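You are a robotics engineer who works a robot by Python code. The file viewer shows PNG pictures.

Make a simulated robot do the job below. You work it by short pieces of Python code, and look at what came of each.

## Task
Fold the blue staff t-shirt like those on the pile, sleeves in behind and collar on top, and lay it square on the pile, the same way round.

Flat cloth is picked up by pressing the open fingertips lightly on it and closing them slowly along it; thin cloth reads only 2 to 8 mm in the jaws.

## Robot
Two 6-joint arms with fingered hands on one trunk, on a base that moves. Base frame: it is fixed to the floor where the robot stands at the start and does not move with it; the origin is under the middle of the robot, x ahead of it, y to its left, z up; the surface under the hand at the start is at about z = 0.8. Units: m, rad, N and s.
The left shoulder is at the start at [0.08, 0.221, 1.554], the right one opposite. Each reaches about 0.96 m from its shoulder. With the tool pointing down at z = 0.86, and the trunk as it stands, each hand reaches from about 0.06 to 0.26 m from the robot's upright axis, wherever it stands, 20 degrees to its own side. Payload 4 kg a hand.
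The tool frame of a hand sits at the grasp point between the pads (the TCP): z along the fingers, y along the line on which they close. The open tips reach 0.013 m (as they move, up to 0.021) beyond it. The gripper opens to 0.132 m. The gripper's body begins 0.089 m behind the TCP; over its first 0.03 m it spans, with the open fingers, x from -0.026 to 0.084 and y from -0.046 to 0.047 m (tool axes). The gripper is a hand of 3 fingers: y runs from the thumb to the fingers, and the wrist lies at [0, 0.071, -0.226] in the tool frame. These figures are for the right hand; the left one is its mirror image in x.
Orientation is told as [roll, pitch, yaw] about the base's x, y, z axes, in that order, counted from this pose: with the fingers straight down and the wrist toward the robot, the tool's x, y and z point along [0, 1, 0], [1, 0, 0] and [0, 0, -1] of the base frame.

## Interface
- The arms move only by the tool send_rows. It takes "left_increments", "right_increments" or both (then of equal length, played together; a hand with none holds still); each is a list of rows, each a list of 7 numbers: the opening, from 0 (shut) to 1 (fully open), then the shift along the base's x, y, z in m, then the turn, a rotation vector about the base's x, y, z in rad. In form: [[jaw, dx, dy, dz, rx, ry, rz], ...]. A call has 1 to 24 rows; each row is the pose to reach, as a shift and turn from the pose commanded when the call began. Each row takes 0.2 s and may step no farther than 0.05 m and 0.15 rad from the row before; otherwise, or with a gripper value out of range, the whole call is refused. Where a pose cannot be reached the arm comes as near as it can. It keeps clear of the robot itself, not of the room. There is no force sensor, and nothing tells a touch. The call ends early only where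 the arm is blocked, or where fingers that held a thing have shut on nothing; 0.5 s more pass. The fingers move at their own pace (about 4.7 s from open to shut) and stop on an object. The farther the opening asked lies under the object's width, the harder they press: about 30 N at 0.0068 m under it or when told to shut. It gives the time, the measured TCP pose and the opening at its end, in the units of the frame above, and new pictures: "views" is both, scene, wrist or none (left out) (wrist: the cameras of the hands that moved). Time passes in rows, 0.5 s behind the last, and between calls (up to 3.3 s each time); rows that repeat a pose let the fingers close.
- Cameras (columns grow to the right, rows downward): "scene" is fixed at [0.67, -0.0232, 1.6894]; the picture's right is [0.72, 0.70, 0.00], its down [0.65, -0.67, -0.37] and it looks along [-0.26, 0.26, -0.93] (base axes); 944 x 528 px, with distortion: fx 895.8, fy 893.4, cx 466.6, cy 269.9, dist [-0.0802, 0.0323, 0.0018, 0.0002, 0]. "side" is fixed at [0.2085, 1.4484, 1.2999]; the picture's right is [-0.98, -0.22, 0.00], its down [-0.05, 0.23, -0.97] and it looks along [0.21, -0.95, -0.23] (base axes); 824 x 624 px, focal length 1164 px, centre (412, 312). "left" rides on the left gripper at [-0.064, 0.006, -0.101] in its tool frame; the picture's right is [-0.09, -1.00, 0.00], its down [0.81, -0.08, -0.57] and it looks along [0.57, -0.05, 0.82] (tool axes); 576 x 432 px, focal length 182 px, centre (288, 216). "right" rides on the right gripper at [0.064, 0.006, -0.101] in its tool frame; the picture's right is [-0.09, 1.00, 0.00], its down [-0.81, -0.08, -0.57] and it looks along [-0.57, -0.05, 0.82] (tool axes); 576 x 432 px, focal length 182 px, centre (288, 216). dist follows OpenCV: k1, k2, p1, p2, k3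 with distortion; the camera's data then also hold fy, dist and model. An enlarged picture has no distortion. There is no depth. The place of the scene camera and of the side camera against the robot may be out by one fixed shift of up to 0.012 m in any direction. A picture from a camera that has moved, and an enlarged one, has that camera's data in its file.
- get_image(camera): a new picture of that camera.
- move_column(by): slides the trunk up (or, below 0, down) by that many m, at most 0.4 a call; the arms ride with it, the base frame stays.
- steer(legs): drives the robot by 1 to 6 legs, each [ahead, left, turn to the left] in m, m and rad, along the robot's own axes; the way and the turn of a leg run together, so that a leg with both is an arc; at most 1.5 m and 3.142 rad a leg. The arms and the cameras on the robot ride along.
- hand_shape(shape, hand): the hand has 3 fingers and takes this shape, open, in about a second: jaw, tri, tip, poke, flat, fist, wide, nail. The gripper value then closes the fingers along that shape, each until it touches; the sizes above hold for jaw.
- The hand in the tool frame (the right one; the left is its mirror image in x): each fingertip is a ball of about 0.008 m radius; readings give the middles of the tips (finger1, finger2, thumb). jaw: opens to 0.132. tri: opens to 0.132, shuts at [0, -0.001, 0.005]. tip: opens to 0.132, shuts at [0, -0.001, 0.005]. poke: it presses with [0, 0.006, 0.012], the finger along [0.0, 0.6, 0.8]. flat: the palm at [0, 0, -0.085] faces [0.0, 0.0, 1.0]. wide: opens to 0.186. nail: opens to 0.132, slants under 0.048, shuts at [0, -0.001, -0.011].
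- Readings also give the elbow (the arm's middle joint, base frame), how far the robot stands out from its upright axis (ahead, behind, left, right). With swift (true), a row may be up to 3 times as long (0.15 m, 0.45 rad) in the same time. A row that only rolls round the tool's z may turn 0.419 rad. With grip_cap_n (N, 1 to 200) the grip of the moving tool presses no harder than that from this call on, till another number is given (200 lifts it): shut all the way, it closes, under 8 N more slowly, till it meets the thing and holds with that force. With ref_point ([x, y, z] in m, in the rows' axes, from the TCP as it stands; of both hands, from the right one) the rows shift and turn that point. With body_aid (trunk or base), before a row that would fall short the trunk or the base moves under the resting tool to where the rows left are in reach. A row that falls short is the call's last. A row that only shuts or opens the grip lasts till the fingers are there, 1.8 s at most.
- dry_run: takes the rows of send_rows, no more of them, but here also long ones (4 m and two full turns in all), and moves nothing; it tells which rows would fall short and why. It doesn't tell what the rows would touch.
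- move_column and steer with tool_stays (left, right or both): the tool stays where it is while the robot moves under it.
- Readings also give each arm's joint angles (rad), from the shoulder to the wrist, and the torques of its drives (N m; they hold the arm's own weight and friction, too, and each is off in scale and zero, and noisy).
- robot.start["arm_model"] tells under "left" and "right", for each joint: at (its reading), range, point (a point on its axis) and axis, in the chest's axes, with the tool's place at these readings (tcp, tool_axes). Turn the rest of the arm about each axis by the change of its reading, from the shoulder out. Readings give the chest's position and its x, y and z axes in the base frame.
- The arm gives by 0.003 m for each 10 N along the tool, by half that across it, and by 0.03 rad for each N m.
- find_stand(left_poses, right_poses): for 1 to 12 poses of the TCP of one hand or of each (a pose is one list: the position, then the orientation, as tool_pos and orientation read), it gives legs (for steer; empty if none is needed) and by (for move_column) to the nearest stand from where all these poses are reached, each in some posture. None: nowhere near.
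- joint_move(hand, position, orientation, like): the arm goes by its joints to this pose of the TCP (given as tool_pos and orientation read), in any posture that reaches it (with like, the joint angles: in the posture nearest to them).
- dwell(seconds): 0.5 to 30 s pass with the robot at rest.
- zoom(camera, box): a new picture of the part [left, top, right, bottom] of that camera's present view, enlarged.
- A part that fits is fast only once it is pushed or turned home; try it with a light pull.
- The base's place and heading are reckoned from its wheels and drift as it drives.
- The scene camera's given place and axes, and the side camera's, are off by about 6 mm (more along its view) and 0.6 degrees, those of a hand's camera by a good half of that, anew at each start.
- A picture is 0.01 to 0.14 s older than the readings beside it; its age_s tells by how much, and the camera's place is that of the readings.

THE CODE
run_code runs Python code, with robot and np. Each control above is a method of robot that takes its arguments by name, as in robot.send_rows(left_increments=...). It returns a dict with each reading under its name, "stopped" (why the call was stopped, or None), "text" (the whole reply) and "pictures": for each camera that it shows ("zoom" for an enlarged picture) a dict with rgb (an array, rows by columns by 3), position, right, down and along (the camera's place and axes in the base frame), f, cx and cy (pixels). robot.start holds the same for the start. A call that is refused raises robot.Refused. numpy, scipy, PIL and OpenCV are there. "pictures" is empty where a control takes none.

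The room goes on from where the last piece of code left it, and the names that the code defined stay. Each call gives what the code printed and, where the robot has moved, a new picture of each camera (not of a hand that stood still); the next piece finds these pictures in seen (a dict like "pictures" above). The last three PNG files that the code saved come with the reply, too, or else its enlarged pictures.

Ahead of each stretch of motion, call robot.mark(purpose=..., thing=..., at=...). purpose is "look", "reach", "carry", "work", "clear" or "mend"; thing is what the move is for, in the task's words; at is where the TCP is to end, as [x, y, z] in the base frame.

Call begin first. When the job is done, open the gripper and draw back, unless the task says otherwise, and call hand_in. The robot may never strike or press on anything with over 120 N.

Request:
begin()

```text
The code runs in /workdir/runs/start0.
time_s: 0.0
left_tool_pos: [0.7285, 0.2212, 1.0431]
left_orientation: [0.0, -0.499, 0.0]
left_finger_gap: 0.1318
left_shape: jaw
left_fingertips: [[-0.012, 0.0742, 0.0057], [0.0114, 0.0737, 0.0046], [-0.0006, -0.075, 0.004]]
left_joint angles: [0.0, 0.637, 0.0, 1.045, 0.0, -1.878, 0.0]
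left_joint torques: [-0.47, 20.64, 0.1, 7.68, -0.06, 0.13, -0.03]
left_elbow: [0.334, 0.221, 1.275]
right_tool_pos: [0.6688, -0.1373, 1.0413]
right_orientation: [0.0, 0.003, 0.0]
right_finger_gap: 0.1318
right_shape: jaw
right_fingertips: [[0.0119, 0.0741, 0.0053], [-0.0123, 0.074, 0.005], [-0.0002, -0.0749, 0.0038]]
right_joint angles: [-0.126, 1.012, 0.0, 0.312, 0.091, -2.016, 0.136]
right_joint torques: [1.18, 20.38, -0.8, 2.93, -0.14, -0.6, 0.0]
right_elbow: [0.415, -0.178, 1.387]
trunk travel left (down, up): [-0.806, 0.034]
robot x, y, heading: [0.0015, -0.0003, -0.005]
stands out: [0.81, 0.29, 0.29, 0.3]
chest position: [0.0061, 0.0004, 1.5564]
chest axes: [[1.0, 0.0, -0.0039], [0.0, 1.0, -0.0003], [0.0039, 0.0003, 1.0]]
at 0 s; pictures: scene, right, left, side
```

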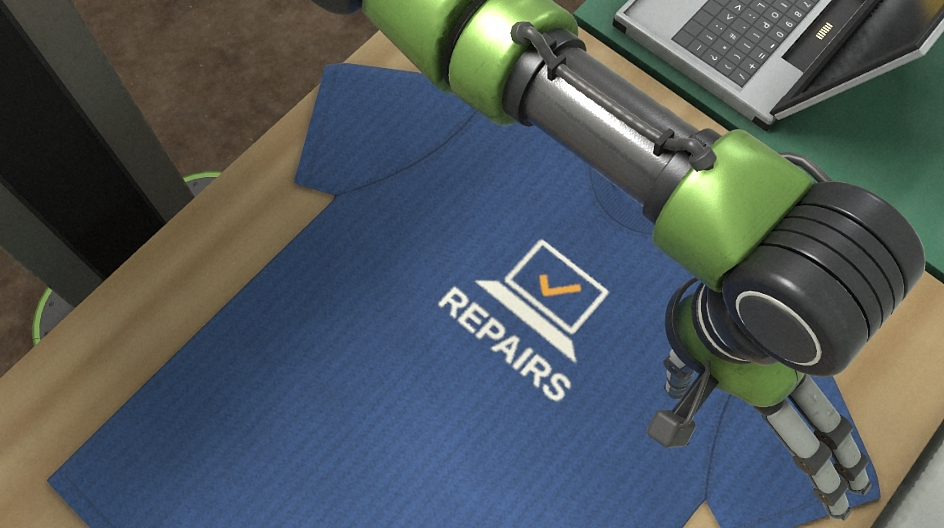

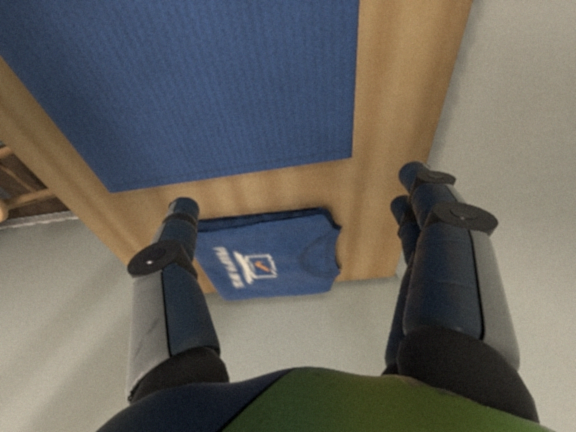

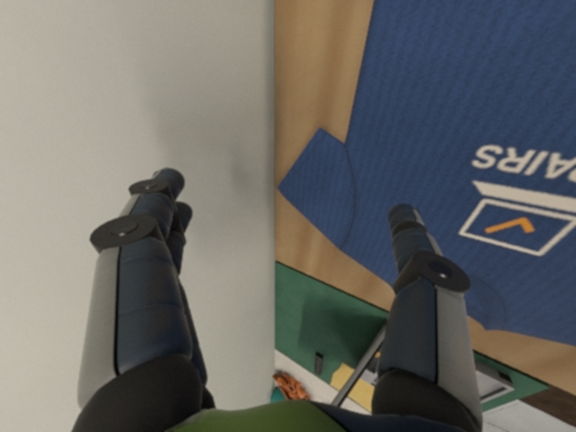

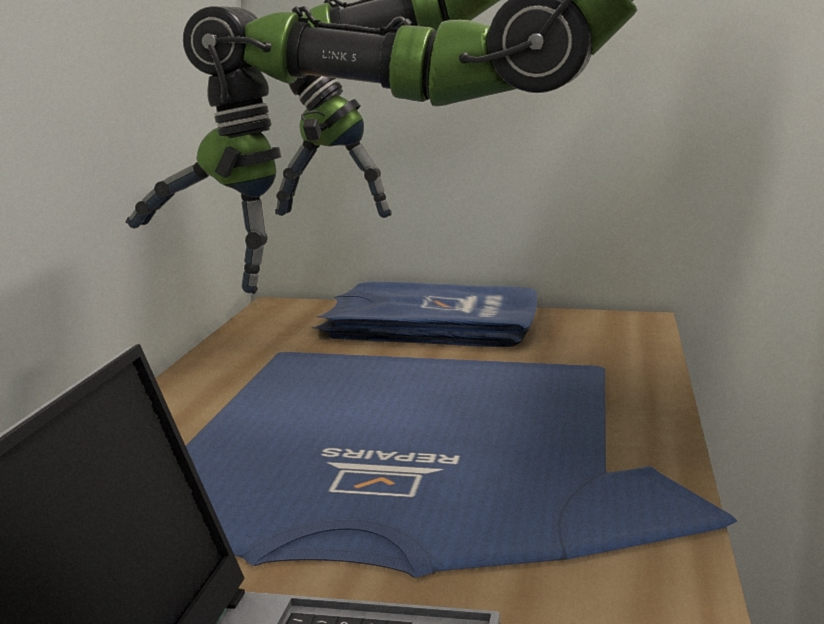

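```python
import json, pprint
for k,v in robot.start.items():
    if k not in ('pictures','text'):
        print(k, ':', v)
for c,p in robot.start['pictures'].items():
    print(c, {k:(v if k!='rgb' else v.shape) for k,v in p.items()})
z=robot.zoom(camera='side', box=[290,250,570,380])
print(z['text'])
print({k:(v if k!='rgb' else v.shape) for k,v in z['pictures']['zoom'].items()})
z2=robot.zoom(camera='right', box=[170,180,370,330])
print([m for m in dir(robot) if not m.startswith('_')])
```

```text
stopped : None
time_s : 0.0
left_tool_pos : [0.7285, 0.2212, 1.0431]
left_orientation : [0.0, -0.499, 0.0]
left_finger_gap : 0.1318
left_shape : jaw
left_fingertips : [[-0.012, 0.0742, 0.0057], [0.0114, 0.0737, 0.0046], [-0.0006, -0.075, 0.004]]
left_joint angles : [0.0, 0.637, 0.0, 1.045, 0.0, -1.878, 0.0]
left_joint torques : [-0.47, 20.64, 0.1, 7.68, -0.06, 0.13, -0.03]
left_elbow : [0.334, 0.221, 1.275]
right_tool_pos : [0.6688, -0.1373, 1.0413]
right_orientation : [0.0, 0.003, 0.0]
right_finger_gap : 0.1318
right_shape : jaw
right_fingertips : [[0.0119, 0.0741, 0.0053], [-0.0123, 0.074, 0.005], [-0.0002, -0.0749, 0.0038]]
right_joint angles : [-0.126, 1.012, 0.0, 0.312, 0.091, -2.016, 0.136]
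right_joint torques : [1.18, 20.38, -0.8, 2.93, -0.14, -0.6, 0.0]
right_elbow : [0.415, -0.178, 1.387]
trunk travel left (down, up) : [-0.806, 0.034]
robot x, y, heading : [0.0015, -0.0003, -0.005]
stands out : [0.81, 0.29, 0.29, 0.3]
chest position : [0.0061, 0.0004, 1.5564]
chest axes : [[1.0, 0.0, -0.0039], [0.0, 1.0, -0.0003], [0.0039, 0.0003, 1.0]]
arm_model : {'left': {'at': [0.00017, 0.63705, 0.0, 1.04493, 0.0, -1.8771, 0.0], 'range': [[-1.8675, 1.8675], [-1.15192, 2.16421], [0.0, 0.0], [0.03491, 2.56563], [-2.86234, 2.86234], [-2.00713, 2.00713], [-3.00197, 3.00197]], 'point': [[0.0735, 0.2204, 0.1011], [0.0739, 0.2204, -0.0025], [0.1412, 0.2205, -0.0927], [0.3286, 0.2206, -0.2804], [0.4416, 0.2206, -0.3055], [0.6727, 0.2206, -0.2788], [0.6594, 0.2206, -0.3476]], 'axis': [[-0.0039, -0.0003, 1.0], [0.0002, -1.0, -0.0003], [0.0, 0.0, 0.0], [0.0002, -1.0, -0.0003], [-0.9934, -0.0002, -0.1147], [0.0002, -1.0, -0.0003], [0.1902, -0.0002, 0.9817]], 'slides': [False, False, False, False, False, False, False], 'tcp': [0.7204, 0.2207, -0.5104], 'tool_axes': [[-0.0001, 1.0, 0.0002], [0.8743, 0.0, 0.4854], [0.4854, 0.0003, -0.8743]]}, 'right': {'at': [-0.12601, 1.01194, 0.0, 0.31241, 0.09041, -2.01603, 0.13579], 'range': [[-1.8675, 1.8675], [-1.15192, 2.16421], [0.0, 0.0], [0.03491, 2.56563], [-2.86234, 2.86234], [-2.00713, 2.00713], [-3.00197, 3.00197]], 'point': [[0.0735, -0.2213, 0.101], [0.0739, -0.2212, -0.0026], [0.1688, -0.2092, -0.0619], [0.41, -0.1787, -0.168], [0.5063, -0.1665, -0.2311], [0.7303, -0.1381, -0.2869], [0.6855, -0.138, -0.3408]], 'axis': [[0.0039, 0.0003, -1.0], [0.1257, -0.9921, 0.0002], [0.0, 0.0, 0.0], [0.1257, -0.9921, 0.0002], [0.963, 0.122, -0.2402], [0.1037, -0.9908, -0.0875], [-0.6391, 0.001, -0.7691]], 'slides': [False, False, False, False, False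, False, False], 'tcp': [0.6607, -0.1379, -0.5129], 'tool_axes': [[0.0004, 1.0, 0.001], [1.0, -0.0004, 0.0048], [0.0048, 0.001, -1.0]]}}
scene {'position': array([ 0.67  , -0.0232,  1.6894]), 'right': array([0.7172, 0.6969, 0.    ]), 'down': array([ 0.6479, -0.6668, -0.3682]), 'along': array([-0.2566,  0.2641, -0.9297]), 'f': 895.8, 'cx': 466.6, 'cy': 269.9, 'fy': 893.4, 'dist': array([-0.0802,  0.0323,  0.0018,  0.0002,  0.    ]), 'model': 'radial', 'age_s': 0.113, 'rgb': (528, 944, 3)}
right {'position': array([ 0.6757, -0.0735,  1.1425]), 'right': array([ 0.9957, -0.0932, -0.0036]), 'down': array([-0.0741, -0.8145,  0.5753]), 'along': array([-0.0566, -0.5726, -0.8179]), 'f': 182.0, 'cx': 288.0, 'cy': 216.0, 'age_s': 0.036, 'rgb': (432, 576, 3)}
left {'position': array([0.6855, 0.1561, 1.1352]), 'right': array([-0.8747, -0.0931, -0.4757]), 'down': array([-0.3414,  0.8149,  0.4683]), 'along': array([ 0.3442,  0.572 , -0.7446]), 'f': 182.0, 'cx': 288.0, 'cy': 216.0, 'age_s': 0.046, 'rgb': (432, 576, 3)}
side {'position': array([0.2085, 1.4484, 1.2999]), 'right': array([-0.9761, -0.2175,  0.    ]), 'down': array([-0.0503,  0.2255, -0.9729]), 'along': array([ 0.2116, -0.9496, -0.2311]), 'f': 1164.4, 'cx': 412.0, 'cy': 312.0, 'age_s': 0.067, 'rgb': (624, 824, 3)}
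2.94 times; it has an f, cx and cy of its own
{'position': array([0.2085, 1.4484, 1.2999]), 'right': array([-0.9761, -0.2175,  0.    ]), 'down': array([-0.0503,  0.2255, -0.9729]), 'along': array([ 0.2116, -0.9496, -0.2311]), 'f': 3426.7, 'cx': 359.0, 'cy': 303.2, 'age_s': 0.067, 'rgb': (624, 824, 3)}
['Refused', 'start']
at 0 s; pictures: 002_zoom.png, 003_zoom.png
```

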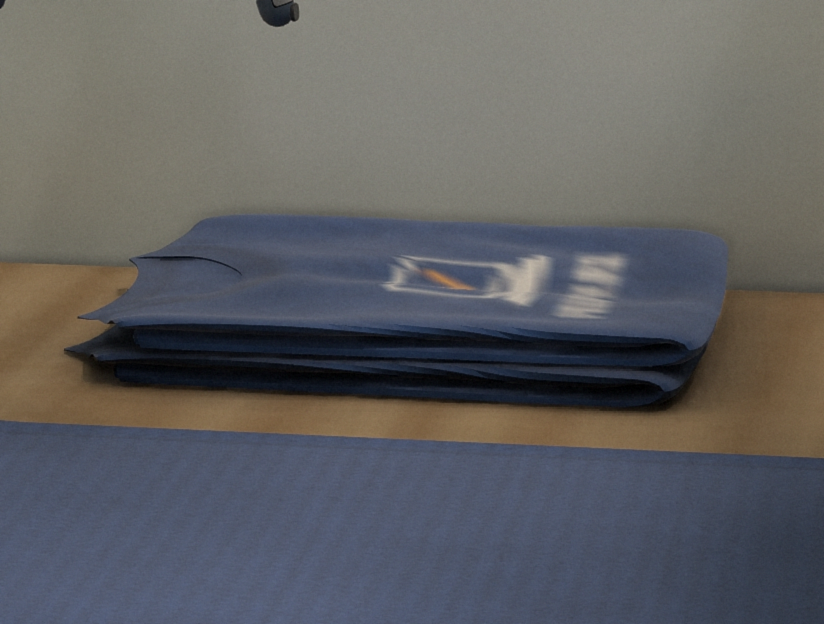

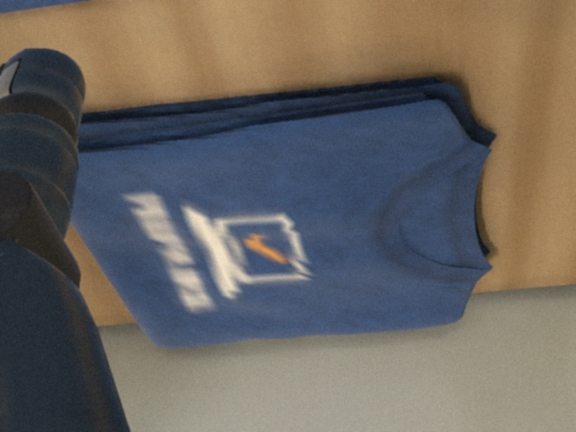

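```python
import cv2
from PIL import Image
from scipy.spatial.transform import Rotation as Rot
def ray(p,u,v):
    fx=p['f']; fy=p.get('fy',fx)
    if p.get('dist') is not None:
        K=np.array([[fx,0,p['cx']],[0,fy,p['cy']],[0,0,1.]])
        x,y=cv2.undistortPoints(np.array([[[u,v]]],float),K,np.array(p['dist'],float))[0,0]
    else:
        x=(u-p['cx'])/fx; y=(v-p['cy'])/fy
    d=np.array(p['along'])+x*np.array(p['right'])+y*np.array(p['down'])
    return np.array(p['position'],float),d/np.linalg.norm(d)
def onz(p,u,v,z=0.8):
    o,d=ray(p,u,v); return o+d*(z-o[2])/d[2]
def proj(p,P):
    P=np.asarray(P,float); q=P-np.array(p['position'])
    Z=q@np.array(p['along']); x=q@np.array(p['right'])/Z; y=q@np.array(p['down'])/Z
    fx=p['f']; fy=p.get('fy',fx)
    if p.get('dist') is not None:
        k1,k2,p1,p2,k3=p['dist']; r2=x*x+y*y; s=1+k1*r2+k2*r2*r2+k3*r2**3
        x,y=x*s+2*p1*x*y+p2*(r2+2*x*x), y*s+p1*(r2+2*y*y)+2*p2*x*y
    u=fx*x+p['cx']; v=fy*y+p['cy']
    return np.stack([np.where(Z>0,u,-1e4),np.where(Z>0,v,-1e4)],-1)
def tri(*obs):
    A=np.zeros((3,3)); b=np.zeros(3); rs=[ray(*o) for o in obs]
    for o,d in rs:
        M=np.eye(3)-np.outer(d,d); A+=M; b+=M@o
    X=np.linalg.solve(A,b)
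    return X,[round(float(np.linalg.norm(np.cross(X-o,d))),4) for o,d in rs]
def ortho(p,z=0.8,xr=(0.0,1.0),yr=(-0.95,0.65),s=700,grid=True):
    # picture: right = -y, up = +x
    W=int((yr[1]-yr[0])*s); H=int((xr[1]-xr[0])*s)
    Y,X=np.meshgrid(yr[1]-np.arange(W)/s, xr[1]-np.arange(H)/s)
    uv=proj(p,np.stack([X,Y,np.full_like(X,z)],-1)).astype(np.float32)
    im=cv2.remap(np.ascontiguousarray(p['rgb']),uv[...,0],uv[...,1],cv2.INTER_LINEAR)
    if grid:
        ov=im.copy()
        for x in np.arange(np.ceil(xr[0]*10)/10,xr[1],0.1):
            r=int(round((xr[1]-x)*s)); cv2.line(ov,(0,r),(W,r),(255,255,0),1); cv2.putText(im,'%.1f'%x,(2,r-2),0,0.4,(255,255,0),1);cv2.putText(ov,'%.1f'%x,(2,r-2),0,0.4,(255,255,0),1)
        for y in np.arange(np.ceil(yr[0]*10)/10,yr[1],0.1):
            c=int(round((yr[1]-y)*s)); cv2.line(ov,(c,0),(c,H),(255,255,0),1); cv2.putText(im,'%.1f'%y,(c+2,12),0,0.4,(255,255,0),1);cv2.putText(ov,'%.1f'%y,(c+2,12),0,0.4,(255,255,0),1)
        im=cv2.addWeighted(im,0.7,ov,0.3,0)
    return im
def save(im,n): Image.fromarray(im).save(n)
P0=robot.start['pictures']
sc,sd,rc,lc=P0['scene'],P0['side'],P0['right'],P0['left']
print('near sleeve tip',tri((sc,326,65),(sd,737,520)))
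print('near sleeve low',tri((sc,295,183),(sd,652,467)))
print('near armpit',tri((sc,334,196),(sd,606,473)))
print('near hem',tri((sc,47,481),(sd,605,367),(rc,109,192)))
print('far hem',tri((sd,277,352),(rc,352,157)))
print('far armpit',tri((sc,706,501),(lc,345,143)))
print('far sleeve tip',tri((sc,880,499),(lc,278,187)))
print('check',tri((sc,547,295),(sd,386,479),(lc,524,219)))
save(ortho(sc),'o_sc.png'); save(ortho(sd),'o_sd.png')
a=ortho(rc); b=ortho(lc); m=np.zeros(a.shape[:2],bool); m[:,int(0.65*700):]=True
save(np.where(m[...,None],a,b),'o_h.png')
```

```text
near sleeve tip (array([0.12864903, 0.29526238, 0.81658332]), [0.0037, 0.0037])
near sleeve low (array([0.2179924 , 0.16675587, 0.8182142 ]), [0.0051, 0.0051])
near armpit (array([0.26460319, 0.18648099, 0.81632713]), [0.0006, 0.0006])
near hem (array([ 0.29290803, -0.21584461,  0.82074086]), [0.003, 0.0069, 0.0091])
far hem (array([ 0.77814677, -0.17886896,  0.82983964]), [0.0037, 0.0037])
far armpit (array([0.77228079, 0.24677403, 0.68836302]), [0.0018, 0.0018])
far sleeve tip (array([0.89173197, 0.35585094, 0.77165515]), [0.0052, 0.0052])
check (array([0.50404567, 0.26300674, 0.8192842 ]), [0.0049, 0.0019, 0.0037])
at 0 s; pictures: o_sc.png, o_sd.png, o_h.png
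```

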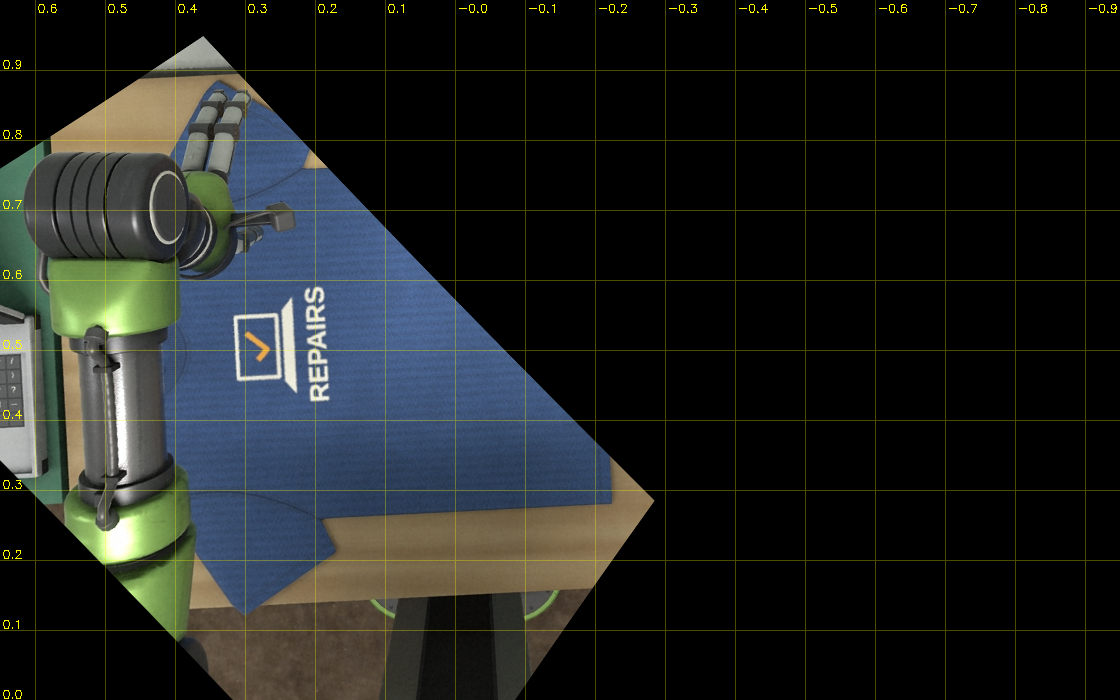

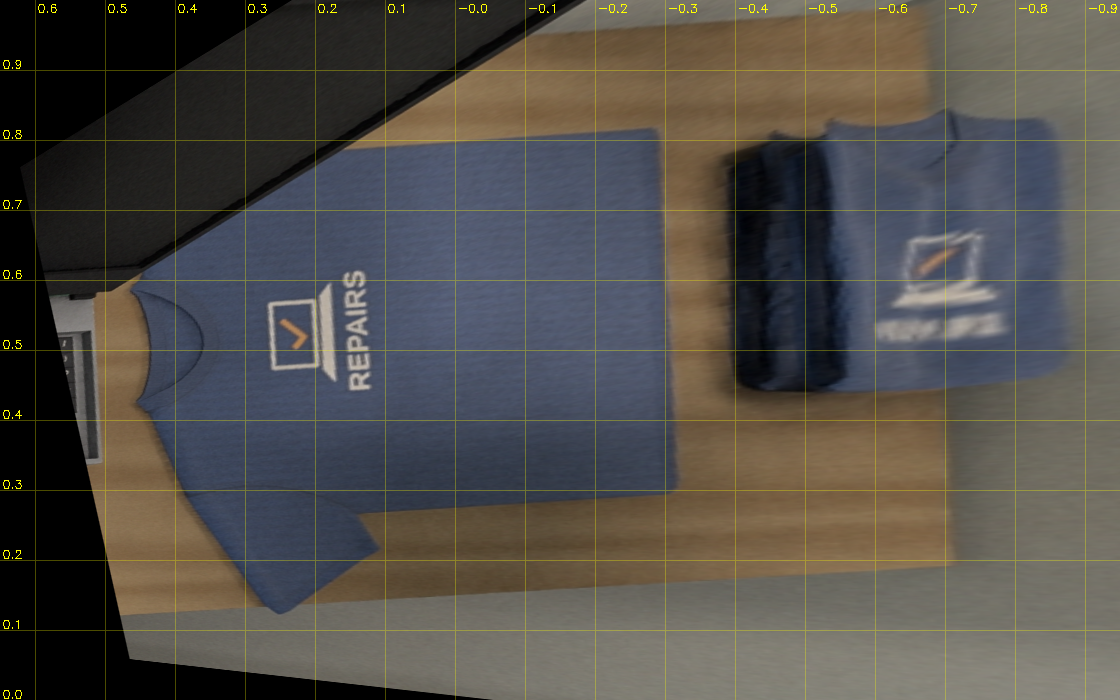

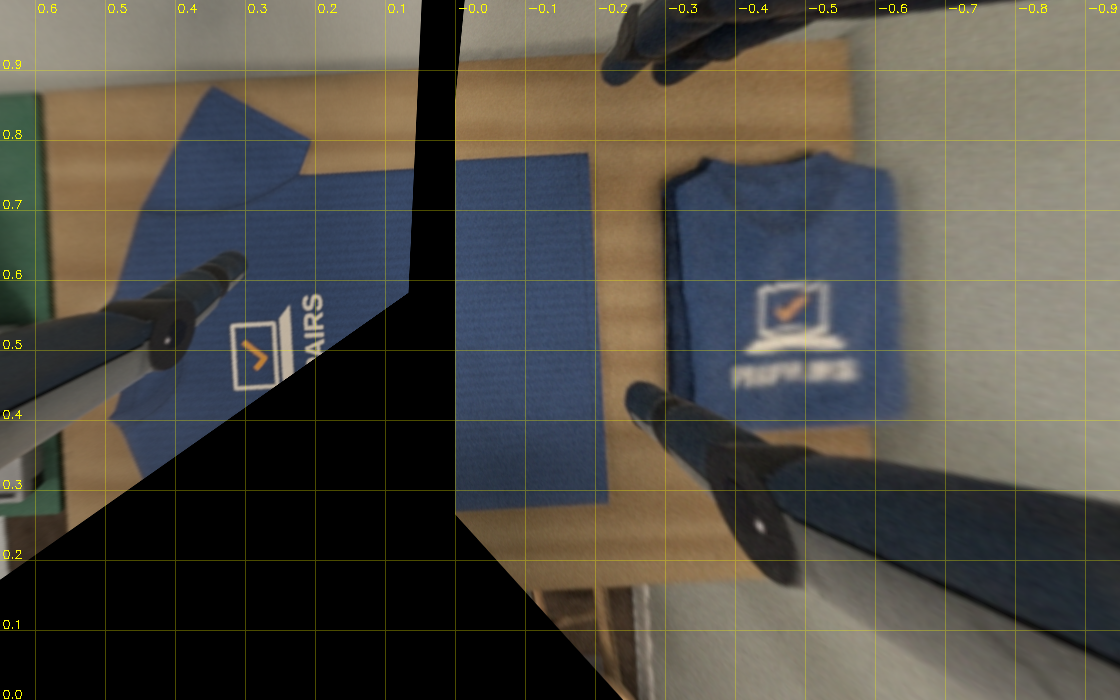

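```python
Z={}
Z['collar']=robot.zoom(camera='side', box=[230,480,450,600])['pictures']['zoom']
Z['sleeve']=robot.zoom(camera='side', box=[560,430,760,580])['pictures']['zoom']
Z['hem']=robot.zoom(camera='scene', box=[20,420,180,528])['pictures']['zoom']
import os,shutil
print(os.cpu_count(), shutil.which('gcc'), shutil.which('cc'), shutil.which('g++'))
import importlib.util
print({m:bool(importlib.util.find_spec(m)) for m in ['numba','matplotlib']})
import time
```

```text
2 None None None
{'numba': False, 'matplotlib': False}
at 0 s; pictures: 004_zoom.png, 005_zoom.png, 006_zoom.png
```

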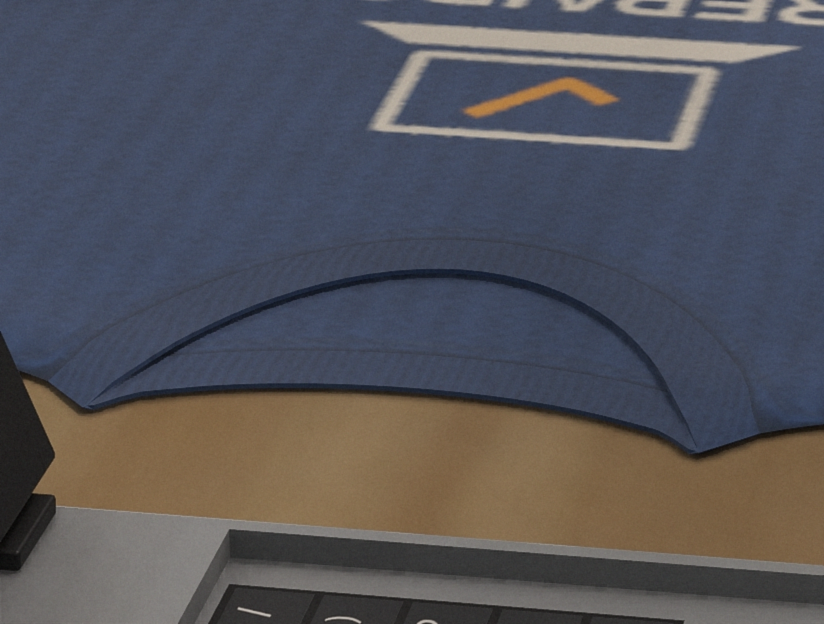

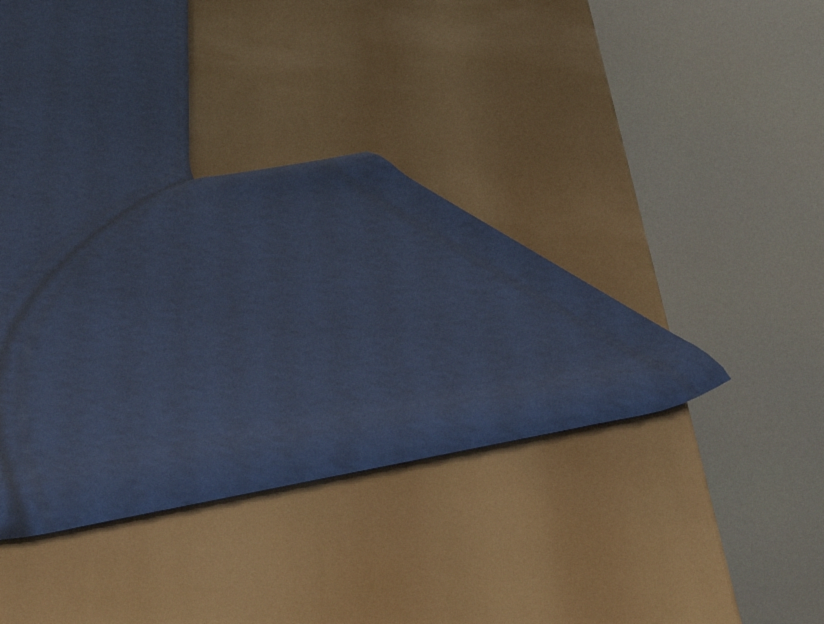

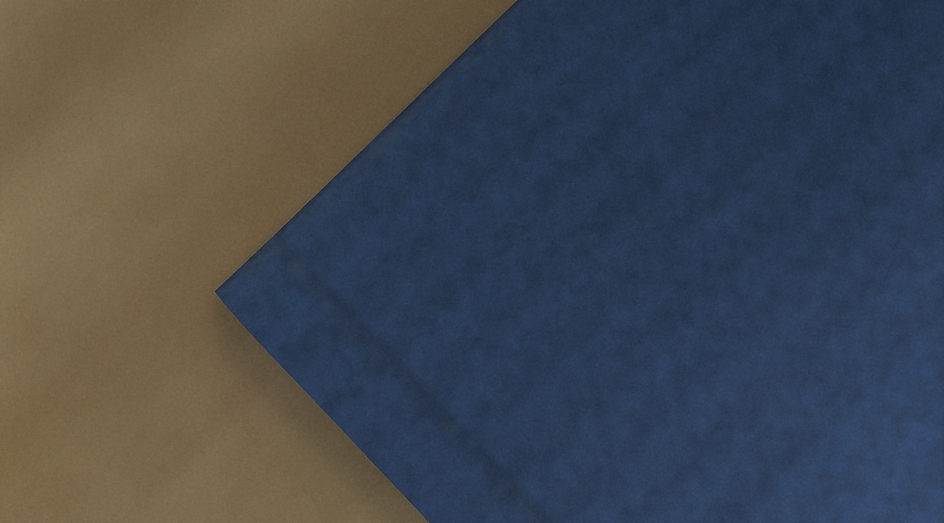

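```python
Z['floor']=robot.zoom(camera='right', box=[0,120,160,260])['pictures']['zoom']
Z['floor2']=robot.zoom(camera='left', box=[260,240,576,432])['pictures']['zoom']
for uv in [(0,227),(70,217),(5,210),(30,165),(40,195)]:
    print(uv,onz(rc,*uv,z=0.0).round(3),onz(rc,*uv,z=0.08).round(3))
AM=robot.start['arm_model']
def rotm(a,t):
    a=np.asarray(a,float); K=np.array([[0,-a[2],a[1]],[a[2],0,-a[0]],[-a[1],a[0],0]])
    return np.eye(3)+np.sin(t)*K+(1-np.cos(t))*K@K
IDX=[0,1,3,4,5,6]
ARM={}
for h in ('left','right'):
    m=AM[h]; U,_,Vt=np.linalg.svd(np.array(m['tool_axes']).T)
    ARM[h]=dict(at=np.array(m['at'])[IDX],rng=np.array(m['range'])[IDX],pt=np.array(m['point'])[IDX],
        ax=np.array([np.array(m['axis'][i])/np.linalg.norm(m['axis'][i]) for i in IDX]),tcp=np.array(m['tcp']),R=U@Vt)
def fk(h,q):
    a=ARM[h]; R=np.eye(3); t=np.zeros(3); pts=[]; axs=[]
    for i in range(6):
        pts.append(R@a['pt'][i]+t); axs.append(R@a['ax'][i])
        Ri=rotm(a['ax'][i],q[i]-a['at'][i]); t=R@(a['pt'][i]-Ri@a['pt'][i])+t; R=R@Ri
    return R@a['tcp']+t,R@a['R'],np.array(pts),np.array(axs)
R0=np.array([[0,1,0],[1,0,0],[0,0,-1.]]).T
def Rof(rpy): return Rot.from_euler('xyz',rpy).as_matrix()@R0
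def rpyof(R): return Rot.from_matrix(R@R0.T).as_euler('xyz')
def ik(h,p,R,q0,chest=(0.006,0,1.556),head=0.0,it=60):
    C=rotm([0,0,1],head); p=C.T@(np.array(p)-np.array(chest)); R=C.T@R
    q=np.array(q0,float); a=ARM[h]
    for _ in range(it):
        P,Rc,pts,axs=fk(h,q)
        e=np.r_[p-P,0.3*Rot.from_matrix(R@Rc.T).as_rotvec()]
        if np.linalg.norm(e)<1e-4: break
        J=np.vstack([np.cross(axs,P-pts).T,0.3*axs.T])
        dq=J.T@np.linalg.solve(J@J.T+1e-4*np.eye(6),e)
        dq*=min(1,0.4/np.abs(dq).max())
        q=np.clip(q+dq,a['rng'][:,0],a['rng'][:,1])
    marg=np.minimum(q-a['rng'][:,0],a['rng'][:,1]-q)
    return q,np.linalg.norm(e),marg.min(),(C@pts.T).T+np.array(chest)
print(rpyof(ARM['left']['R']),rpyof(ARM['right']['R']))
qn=np.array([0,0.6,1.0,0,-1.6,0])
for cz in (1.556,1.45,1.35,1.25,1.15):
    print('chest',cz)
    for pitch in (0.3,0,-0.3,-0.6):
        s=''
        for (x,y,z) in [(0.37,0.44,0.81),(0.64,0.45,0.81),(0.62,0.45,1.07),(0.40,0.45,1.07),(0.35,0.45,1.35),(0.55,0.45,1.1),(0.28,0.44,0.81)]:
            q,e,mg,pts=ik('left',(x,y,z),Rof([0,pitch,0]),qn,chest=(0.006,0.12,cz))
            s+=' %5.2f'%mg if e<1e-3 else '   -- '
        print('  pitch',pitch,s)
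```

```text
(0, 227) [-1.73  -0.771  0.   ] [-1.561 -0.722  0.08 ]
(70, 217) [-1.086 -0.73   0.   ] [-0.963 -0.684  0.08 ]
(5, 210) [-1.527 -0.624  0.   ] [-1.372 -0.586  0.08 ]
(30, 165) [-1.022 -0.322  0.   ] [-0.903 -0.305  0.08 ]
(40, 195) [-1.149 -0.53   0.   ] [-1.022 -0.498  0.08 ]
[ 2.64377088e-04 -5.06816832e-01 -5.51868156e-06] [ 0.00100096 -0.00479976 -0.0004024 ]
chest 1.556
  pitch 0.3   0.00   --    --    --    --    --    -- 
  pitch 0   0.09   --    --    --    --    --   0.09
  pitch -0.3   0.34   --    --    --    --    --   0.39
  pitch -0.6   0.68  0.18   --    --    --    --   0.68
chest 1.45
  pitch 0.3    --    --    --    --    --    --    -- 
  pitch 0    --    --    --    --    --    --    -- 
  pitch -0.3   0.03  0.28   --    --    --    --   0.10
  pitch -0.6   0.37  0.44   --    --    --    --   0.47
chest 1.35
  pitch 0.3    --    --    --    --    --    --    -- 
  pitch 0    --    --    --    --    --    --    -- 
  pitch -0.3    --    --    --    --    --    --    -- 
  pitch -0.6   0.08  0.14   --    --    --    --   0.19
chest 1.25
  pitch 0.3    --    --    --    --    --    --    -- 
  pitch 0    --    --    --    --    --    --    -- 
  pitch -0.3    --    --    --    --    --    --    -- 
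  pitch -0.6    --    --    --    --    --    --    -- 
chest 1.15
  pitch 0.3    --    --    --    --    --    --    -- 
  pitch 0    --    --    --    --    --    --    -- 
  pitch -0.3    --    --    --    --    --    --    -- 
  pitch -0.6    --    --    --    --    --    --    --
at 0 s; pictures: 007_zoom.png, 008_zoom.png
```

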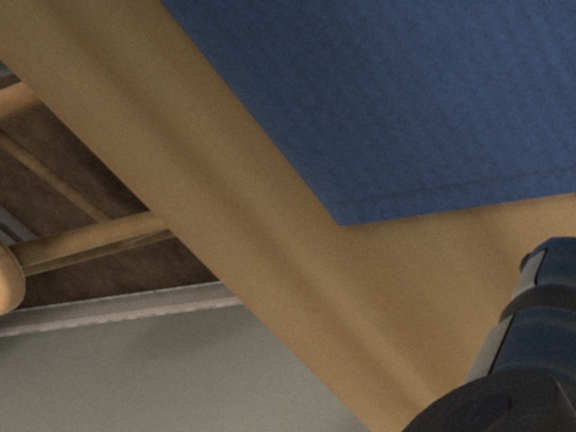

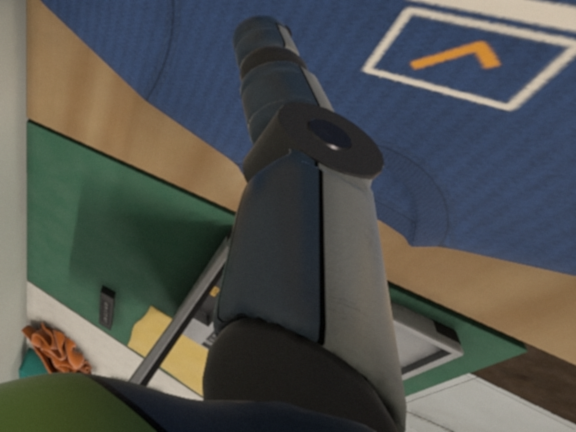

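```python
def ik_all(h,p,R,chest=(0.006,0,1.556),head=0.0,n=14,seed=0):
    rs=np.random.RandomState(seed); out=[]
    a=ARM[h]
    for k in range(n):
        q0=np.array([0,0.5,1.0,rs.uniform(-2.5,2.5),rs.choice([-1.2,1.2]),rs.uniform(-2.8,2.8)])
        q,e,mg,pts=ik(h,p,R,q0,chest,head,it=40)
        if e<5e-4 and not any(np.abs(q-o[0]).max()<0.05 for o in out): out.append((q,mg,pts))
    return sorted(out,key=lambda o:-o[1])
t0=time.time()
for yaw in (0,45,90,135,170,-170,-135,-90,-45):
    print('yaw',yaw)
    for z in (0.81,1.08,1.33):
        s=''
        for x in (0.25,0.37,0.5,0.64,0.77):
            o=ik_all('left',(x,0.33,z),Rof([0,0,np.radians(yaw)]),n=5)
            s+=' %5.2f'%o[0][1] if o else '   -- '
        print('   z',z,s)
print(time.time()-t0)
```

```text
yaw 0
   z 0.81   0.12  0.10   --    --    -- 
   z 1.08    --    --    --    --    -- 
   z 1.33    --    --    --    --    -- 
yaw 45
   z 0.81   0.06  0.11  0.38   --    -- 
   z 1.08    --    --    --    --    -- 
   z 1.33    --    --    --    --    -- 
yaw 90
   z 0.81   0.24  0.35  0.53   --    -- 
   z 1.08    --    --    --   0.07   -- 
   z 1.33    --    --    --    --   0.07
yaw 135
   z 0.81   0.62  0.80  0.94   --    -- 
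   z 1.08   0.02  0.18  0.30  0.48  0.60
   z 1.33    --    --    --   0.01  0.32
yaw 170
   z 0.81   0.66  0.34  0.24   --    -- 
   z 1.08    --    --    --    --    -- 
   z 1.33    --    --    --    --    -- 
yaw -170
   z 0.81    --    --    --    --    -- 
   z 1.08    --    --    --    --    -- 
   z 1.33    --    --    --    --    -- 
yaw -135
   z 0.81   0.49  0.73  0.83   --    -- 
   z 1.08   0.01  0.22  0.41  0.50  0.66
   z 1.33    --    --    --   0.11  0.41
yaw -90
   z 0.81   0.70  0.76  0.78   --    -- 
   z 1.08   0.08  0.15  0.15  0.27   -- 
   z 1.33    --    --    --    --   0.16
yaw -45
   z 0.81   0.39  0.32  0.44   --    -- 
   z 1.08    --    --    --    --    -- 
   z 1.33    --    --    --    --    -- 
4.493169784545898
at 0 s; pictures: none, as the robot has not moved
```

```python
def zoomat(cam,u,v,half):
    W,H={'scene':(944,528),'side':(824,624),'left':(576,432),'right':(576,432)}[cam]
    hw=half*W/H
    l=min(max(u-hw,0),W-2*hw); t=min(max(v-half,0),H-2*half)
    return robot.zoom(camera=cam,box=[int(l),int(t),int(l+2*hw),int(t+2*half)])['pictures']['zoom']
def crop_for(p,base,u,v,sz=240):
    o,d=ray(base,u,v); c=proj(p,o+d)
    x0=int(round(c[0]))-sz//2; y0=int(round(c[1]))-sz//2
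    M=np.float32([[1,0,-x0],[0,1,-y0]])
    return cv2.warpAffine(p['rgb'],M,(sz,sz)),x0,y0
def montage(items,base,name,cols=5,sz=240,gain=1.3):
    tiles=[];info=[]
    for i,(lab,cam,u,v) in enumerate(items):
        H={'scene':528,'side':624}.get(cam,432)
        p=zoomat(cam,u,v,H//12)
        t,x0,y0=crop_for(p,base[cam],u,v,sz)
        t=np.clip(t.astype(float)*gain,0,255).astype(np.uint8)
        for k in range(0,sz,20):
            cv2.line(t,(k,0),(k,4),(255,255,0),1); cv2.line(t,(0,k),(4,k),(255,255,0),1)
        cv2.drawMarker(t,(sz//2,sz//2),(255,0,0),cv2.MARKER_CROSS,10,1)
        cv2.putText(t,'%d %s %s'%(i,lab,cam),(8,20),0,0.5,(255,255,0),1)
        tiles.append(t); info.append((lab,cam,p,x0,y0))
    while len(tiles)%cols: tiles.append(np.zeros((sz,sz,3),np.uint8))
    save(np.vstack([np.hstack(tiles[r:r+cols]) for r in range(0,len(tiles),cols)]),name)
    return info
items=[('hemN','scene',47,481),('hemN','side',605,367),('hemN','right',109,192),('hemF','side',277,352),('hemF','right',352,157),
('slNlow','scene',295,183),('slNlow','side',652,467),('pitN','scene',334,196),('pitN','side',606,473),('slFtip','scene',880,499),
('slFtip','left',278,187),('pitF','scene',706,501),('pitF','left',345,143),('slFlow','left',320,127),('neckN','side',419,576),
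('neckN','left',486,330),('neckF','side',254,564),('slNtip','scene',326,65),('slNtip','side',737,520),('chk','scene',545,296)]
I1=montage(items,P0,'m1.png')
items2=[('baseL','scene',475,281),('baseL','side',444,469),('baseR','scene',577,362),('baseR','side',325,463),('baseR','left',473,181),
('scrTL','scene',541,239),('scrTL','side',415,497),('scrTR','scene',608,292),('scrTR','side',330,492),('scrTR','left',459,234),
('scrTL','left',538,257),('Lf','side',132,221),('Lth','side',250,288),('Rf','side',282,210),('Rth','side',386,212),
('Lf1','scene',838,513),('Lf2','scene',860,486),('Lth','scene',676,392),('tabFR','right',396,277),('tabFR','side',254,298)]
I2=montage(items2,P0,'m2.png')
```

```text
at 0 s; pictures: m1.png, m2.png
```

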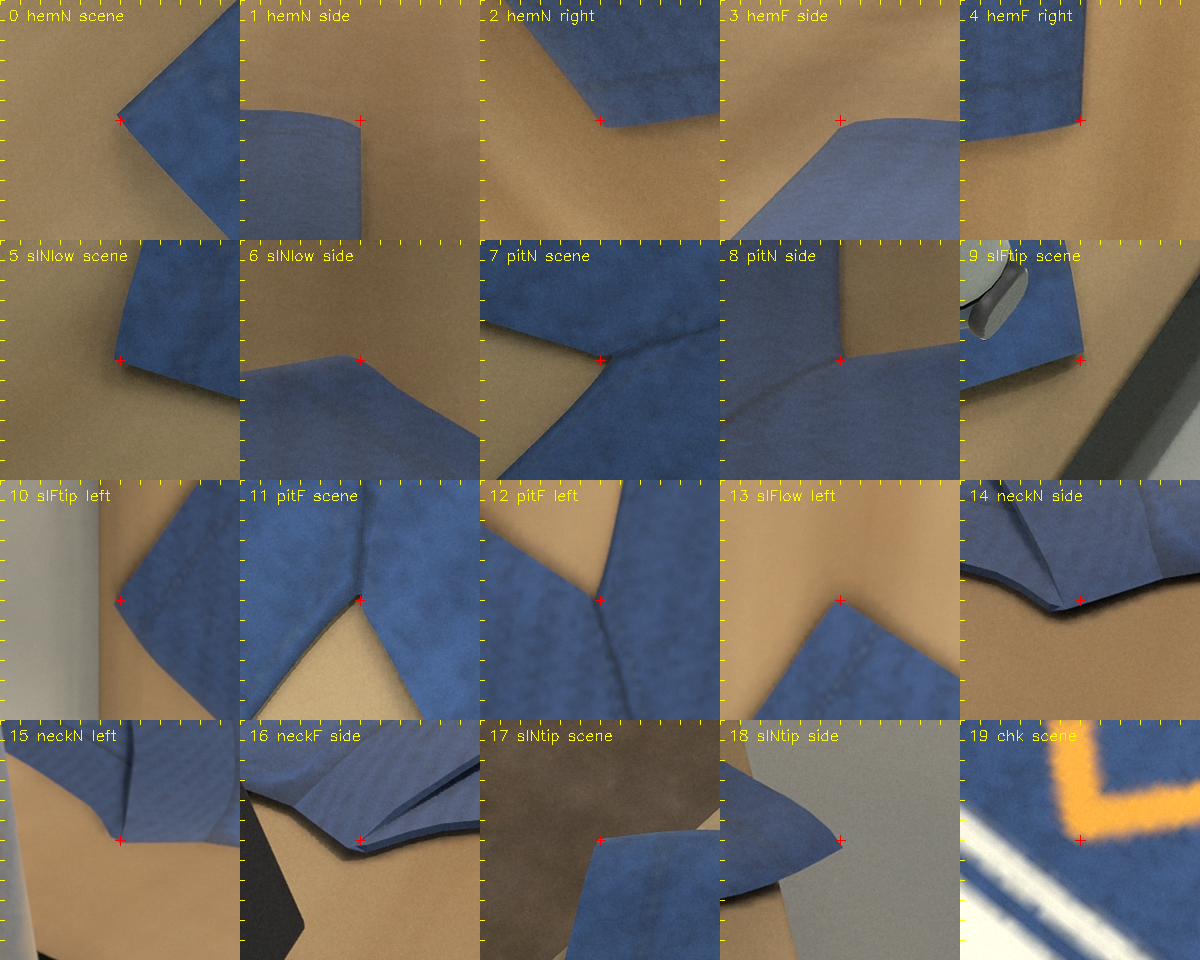

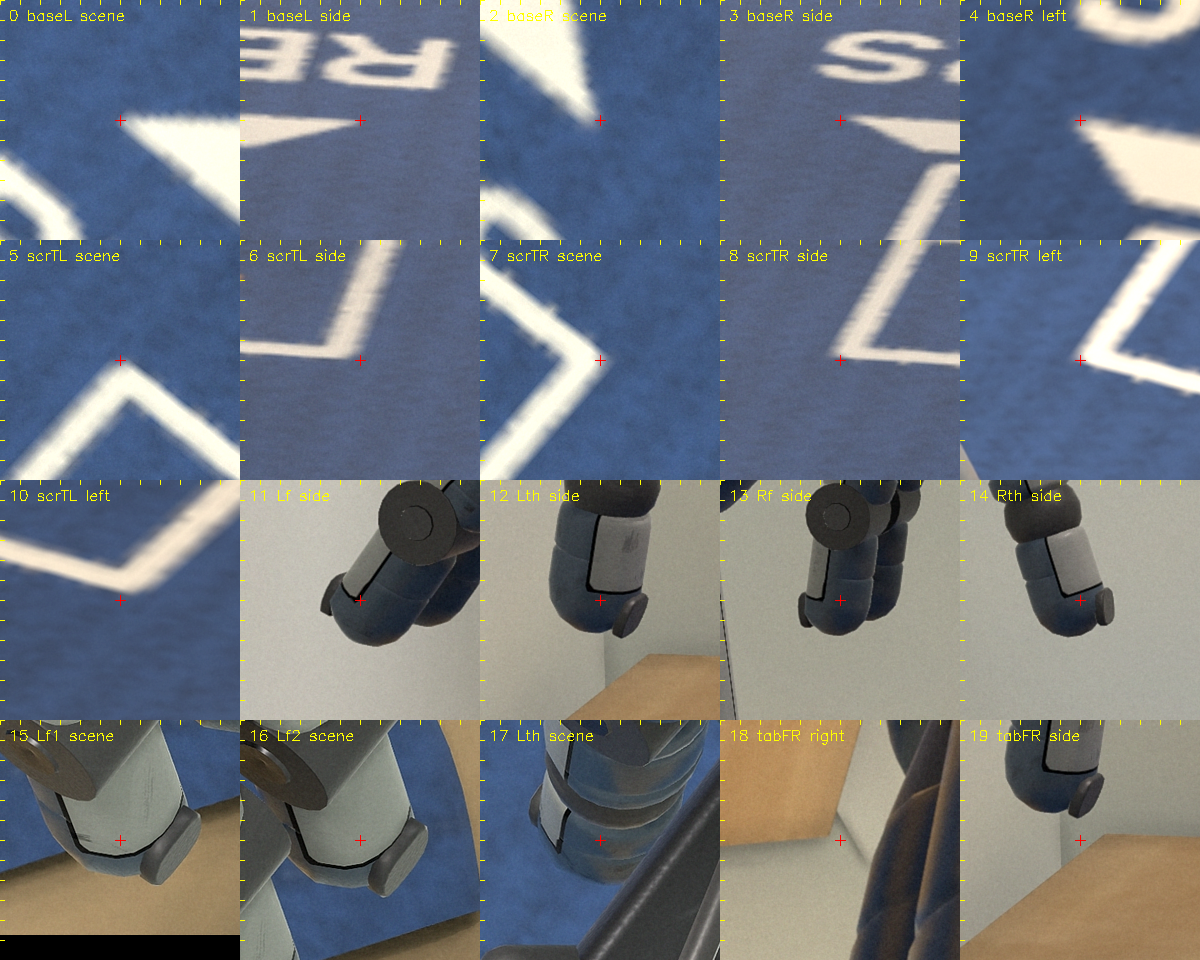

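```python
from scipy.optimize import least_squares
OBS=[]  # (label, cam, pic, u, v, sigma_rad)
def add(I,picks,sig=None):
    for i,(a,b) in picks.items():
        lab,cam,p,x0,y0=I[i]; OBS.append((lab,cam,p,x0+a,y0+b,(sig or 3.0)/p['f']))
add(I1,{0:(117,116),1:(120,127),2:(123,127),3:(118,128),4:(121,122),5:(114,118),7:(130,118),8:(122,118),9:(124,112),10:(114,124),11:(120,120),12:(115,117),13:(117,118),14:(102,129),15:(122,120),16:(118,128),17:(119,119),18:(123,128)},4)
add(I2,{0:(121,117),1:(124,121),2:(115,128),3:(122,116),4:(114,121),5:(121,119),6:(110,119),7:(127,121),8:(113,117),9:(119,121),10:(134,114)},3)
add(I2,{11:(132,124),12:(113,110),13:(118,123),14:(109,123)},5)
add(I2,{15:(115,90),16:(110,100),17:(130,100)},12)
S=robot.start
def tips(r,h):
    R=Rof(r[h+'_orientation']); return np.array(r[h+'_tool_pos'])+np.array(r[h+'_fingertips'])@R.T
tl,tr=tips(S,'left'),tips(S,'right'); print(tl.round(4),tr.round(4))
KNOWN={'Lf':tl[1],'Lth':tl[2],'Rf':tr[0],'Rth':tr[2],'Lf1':tl[0],'Lf2':tl[1]}
DZ={'hemN':.003,'hemF':.003,'slNlow':.003,'pitN':.003,'slFtip':.003,'pitF':.003,'slFlow':.003,'neckN':.003,'neckF':.003,'slNtip':.002,'baseL':.006,'baseR':.006,'scrTL':.006,'scrTR':.006}
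CAMS=['scene','side','left','right']
def corr(p,c):
    # c: shift and turn in the camera's own axes
    A=np.array([p['right'],p['down'],p['along']],float).T
    A2=A@Rot.from_rotvec(c[3:]).as_matrix()
    q=dict(p); q['position']=np.array(p['position'])+A@c[:3]; q['right'],q['down'],q['along']=A2.T
    return q
def BA():
    labs=sorted({o[0] for o in OBS if o[0] not in KNOWN})
    X0=[]
    for l in labs:
        o=[o for o in OBS if o[0]==l][0]; X0.append(onz(o[2],o[3],o[4],0.803))
    def res(x):
        C={c:x[6*i:6*i+6] for i,c in enumerate(CAMS)}; zt=x[24]; X=dict(zip(labs,x[25:].reshape(-1,3))); X.update(KNOWN)
        r=[]
        for lab,cam,p,u,v,s in OBS:
            r+=list((proj(corr(p,C[cam]),X[lab])-[u,v])/p['f']/s)
        for c in CAMS:
            sp,sr=(0.008,0.007) if c in('scene','side') else (0.0025,0.004)
            r+=list(C[c][:3]/sp)+list(C[c][3:]/sr)
        for l in labs:
            if l in DZ: r.append((X[l][2]-zt-DZ[l])/0.0012)
        return np.array(r)
    s=least_squares(res,np.r_[np.zeros(24),0.8,np.ravel(X0)],x_scale=0.01)
    cov=np.linalg.inv(s.jac.T@s.jac); x=s.x
    print('cost',s.cost,'zt',x[24].round(4),'+-',np.sqrt(cov[24,24]).round(4))
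    C={c:x[6*i:6*i+6] for i,c in enumerate(CAMS)}
    for c in CAMS: print(c,C[c].round(4))
    X=dict(zip(labs,x[25:].reshape(-1,3)))
    for l in labs: print(l,X[l].round(4))
    print(np.round(s.fun[:2*len(OBS)],1))
    return C,X,x[24]
CC,XP,ZT=BA()
def cp(p,cam): return corr(p,CC[cam])
a=ortho(cp(rc,'right'),z=ZT+0.003); b=ortho(cp(lc,'left'),z=ZT+0.003); c=ortho(cp(sd,'side'),z=ZT+0.003)
m=np.zeros(a.shape[:2],bool); m[:,int(0.65*700):]=True
save(cv2.addWeighted(np.where(m[...,None],a,b),0.5,c,0.5,0),'o_h.png')
```

```text
[[0.7964 0.2092 1.0736]
 [0.7954 0.2326 1.0743]
 [0.6646 0.2206 1.0037]] [[ 0.7429 -0.1254  1.0358]
 [ 0.7428 -0.1496  1.0361]
 [ 0.5939 -0.1375  1.0377]]
cost 12.330766881761976 zt 0.7999 +- 0.0013
scene [-0.0005 -0.005   0.0029  0.0019 -0.0008 -0.0083]
side [ 0.0076  0.0076  0.0043 -0.0074  0.0001 -0.0002]
left [-0.003  -0.0006  0.0029 -0.0004 -0.0024 -0.002 ]
right [-0.0022  0.0007  0.0015 -0.0009 -0.002   0.0002]
baseL [0.4346 0.2301 0.8054]
baseR [0.5718 0.238  0.8052]
hemF [ 0.7792 -0.1907  0.8034]
hemN [ 0.2816 -0.2191  0.8036]
neckF [0.563  0.5013 0.8029]
neckN [0.4098 0.4922 0.8029]
pitF [0.7555 0.224  0.8029]
pitN [0.2551 0.1944 0.803 ]
scrTL [0.4518 0.3147 0.805 ]
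scrTR [0.5439 0.32   0.8051]
slFlow [0.8034 0.2067 0.8029]
slFtip [0.8789 0.3477 0.803 ]
slNlow [0.2093 0.1725 0.8029]
slNtip [0.1177 0.3017 0.8032]
[-0.   0.1  0.1  0.4  0.1 -0.1 -0.5  0.3 -0.5  0.2  0.   0.   0.5  0.4
  0.6 -0.2  0.1  0.2  0.4  0.2 -0.3  0.2 -0.3  0.5 -0.   0.   0.2 -0.1
 -0.3 -0.1  0.  -0.  -0.2  0.2 -0.1  0.6 -0.5 -0.4 -0.6 -0.1  0.5 -0.1
  0.7 -0.3 -0.2 -0.3  0.4  0.1 -0.1 -0.1 -0.6 -0.6 -0.3 -0.4 -0.5 -0.4
  0.4  0.2  0.4  1.1  0.1  0.1 -0.7  0.1  0.3 -1.2  0.4  0.1 -0.5 -0.3
  0.3  0.4]
at 0 s; pictures: o_h.png
```

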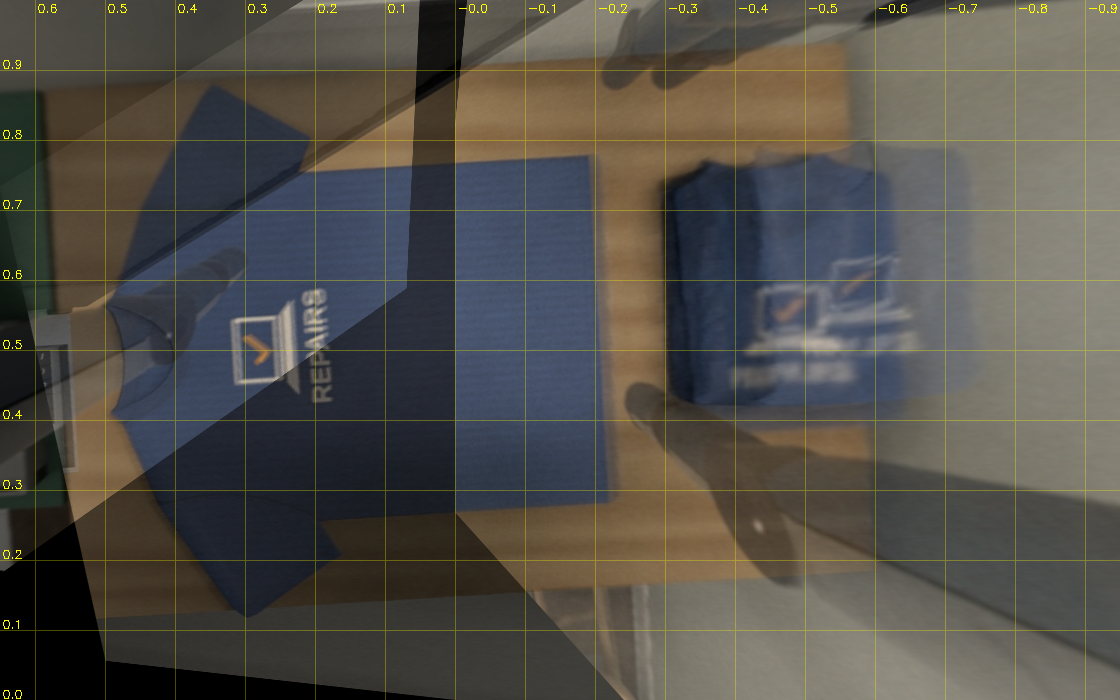

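```python
zs=cp(z['pictures']['zoom'],'side') if isinstance(z,dict) else None
if zs is None:
    zs=cp(robot.zoom(camera='side', box=[290,250,570,380])['pictures']['zoom'],'side')
zr=cp(z2['pictures']['zoom'],'right')
for n,a,b in [('neck+y',(78,318),(491,149)),('neck-y',(130,260),(493,268)),('lowneck',(63,351),(497,136)),('sh+y',(113,323),(441,99)),('sh-y',(205,218),(461,319)),('fold-y',(722,238),(160,346)),('check',(470,289),(268,262))]:
    X,e=tri((zs,*a),(zr,*b)); print(n,X.round(4),e)
print('fold+y',onz(zs,700,347,0.833),'bottom',onz(zs,655,408,0.80),onz(zs,120,385,0.80))
l,c,p,x0,y0=I2[18]; l2,c2,p2,x2,y2=I2[19]
pr=cp(p,'right'); ps=cp(p2,'side')
print('table corner',tri((pr,x0+112,y0+118),(ps,x2+142,y2+114)))
print('room corner dir', ray(ps,x2+98,y2+110), ray(pr,x0+128,y0+126))
# vertical corner line: intersect the two rays in plan
o1,d1=ray(ps,x2+98,y2+110); o2,d2=ray(pr,x0+128,y0+126)
t=np.linalg.solve(np.array([d1[:2],-d2[:2]]).T,(o2-o1)[:2]); print('corner',o1+t[0]*d1,o2+t[1]*d2)
pf=cp(Z['floor'],'right')
for uv in [(0,317),(215,283),(0,338),(240,303)]:
    print(uv,onz(pf,*uv,z=0.0).round(3),onz(pf,*uv,z=0.08).round(3))
print('table near edge',onz(cp(sd,'side'),676,313,0.8),onz(cp(sd,'side'),750,622,0.8))
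print('laptop', tri((cp(sd,'side'),139,346),(cp(lc,'left'),333,404)), onz(cp(sc,'scene'),768,130,0.80))
save(ortho(zr,z=0.838,xr=(0.3,0.9),yr=(-0.7,-0.2),s=1200),'p1.png')
save(ortho(zs,z=0.838,xr=(0.3,0.9),yr=(-0.7,-0.2),s=1200),'p2.png')
```

```text
neck+y [ 0.7651 -0.3535  0.8222] [0.0005, 0.0005]
neck-y [ 0.7784 -0.5049  0.8208] [0.0, 0.0]
lowneck [ 0.7755 -0.3579  0.8012] [0.0001, 0.0001]
sh+y [ 0.7239 -0.2903  0.8371] [0.001, 0.001]
sh-y [ 0.7471 -0.5634  0.8358] [0.0004, 0.0004]
fold-y [ 0.4286 -0.5909  0.8326] [0.0002, 0.0002]
check [ 0.5638 -0.4792  0.8196] [0.0006, 0.0006]
fold+y [ 0.40886928 -0.3233541   0.833     ] bottom [ 0.43125947 -0.31549107  0.8       ] [ 0.724027   -0.29821618  0.8       ]
table corner (array([ 0.94520677, -0.5644999 ,  0.79958285]), [0.0003, 0.0003])
room corner dir (array([0.20164042, 1.4444263 , 1.29147865]), array([ 0.3440185 , -0.91206873, -0.22311859])) (array([ 0.67332955, -0.07471   ,  1.14161956]), array([ 0.42305407, -0.74649966, -0.51357912]))
corner [ 0.97624309 -0.60921579  0.78909794] [ 0.97624309 -0.60921579  0.77388863]
(0, 317) [-1.699 -0.732  0.   ] [-1.533 -0.686  0.08 ]
(215, 283) [-1.059 -0.684  0.   ] [-0.938 -0.642  0.08 ]
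(0, 338) [-1.77  -0.796  0.   ] [-1.598 -0.745  0.08 ]
(240, 303) [-1.043 -0.747  0.   ] [-0.923 -0.7    0.08 ]
table near edge [ 0.18058172 -0.60520058  0.8       ] [0.11645614 0.50540021 0.8       ]
laptop (array([0.62847324, 0.56654115, 1.02610913]), [0.0058, 0.0058]) [0.54305694 0.60245567 0.8       ]
at 0 s; pictures: p1.png, p2.png
```

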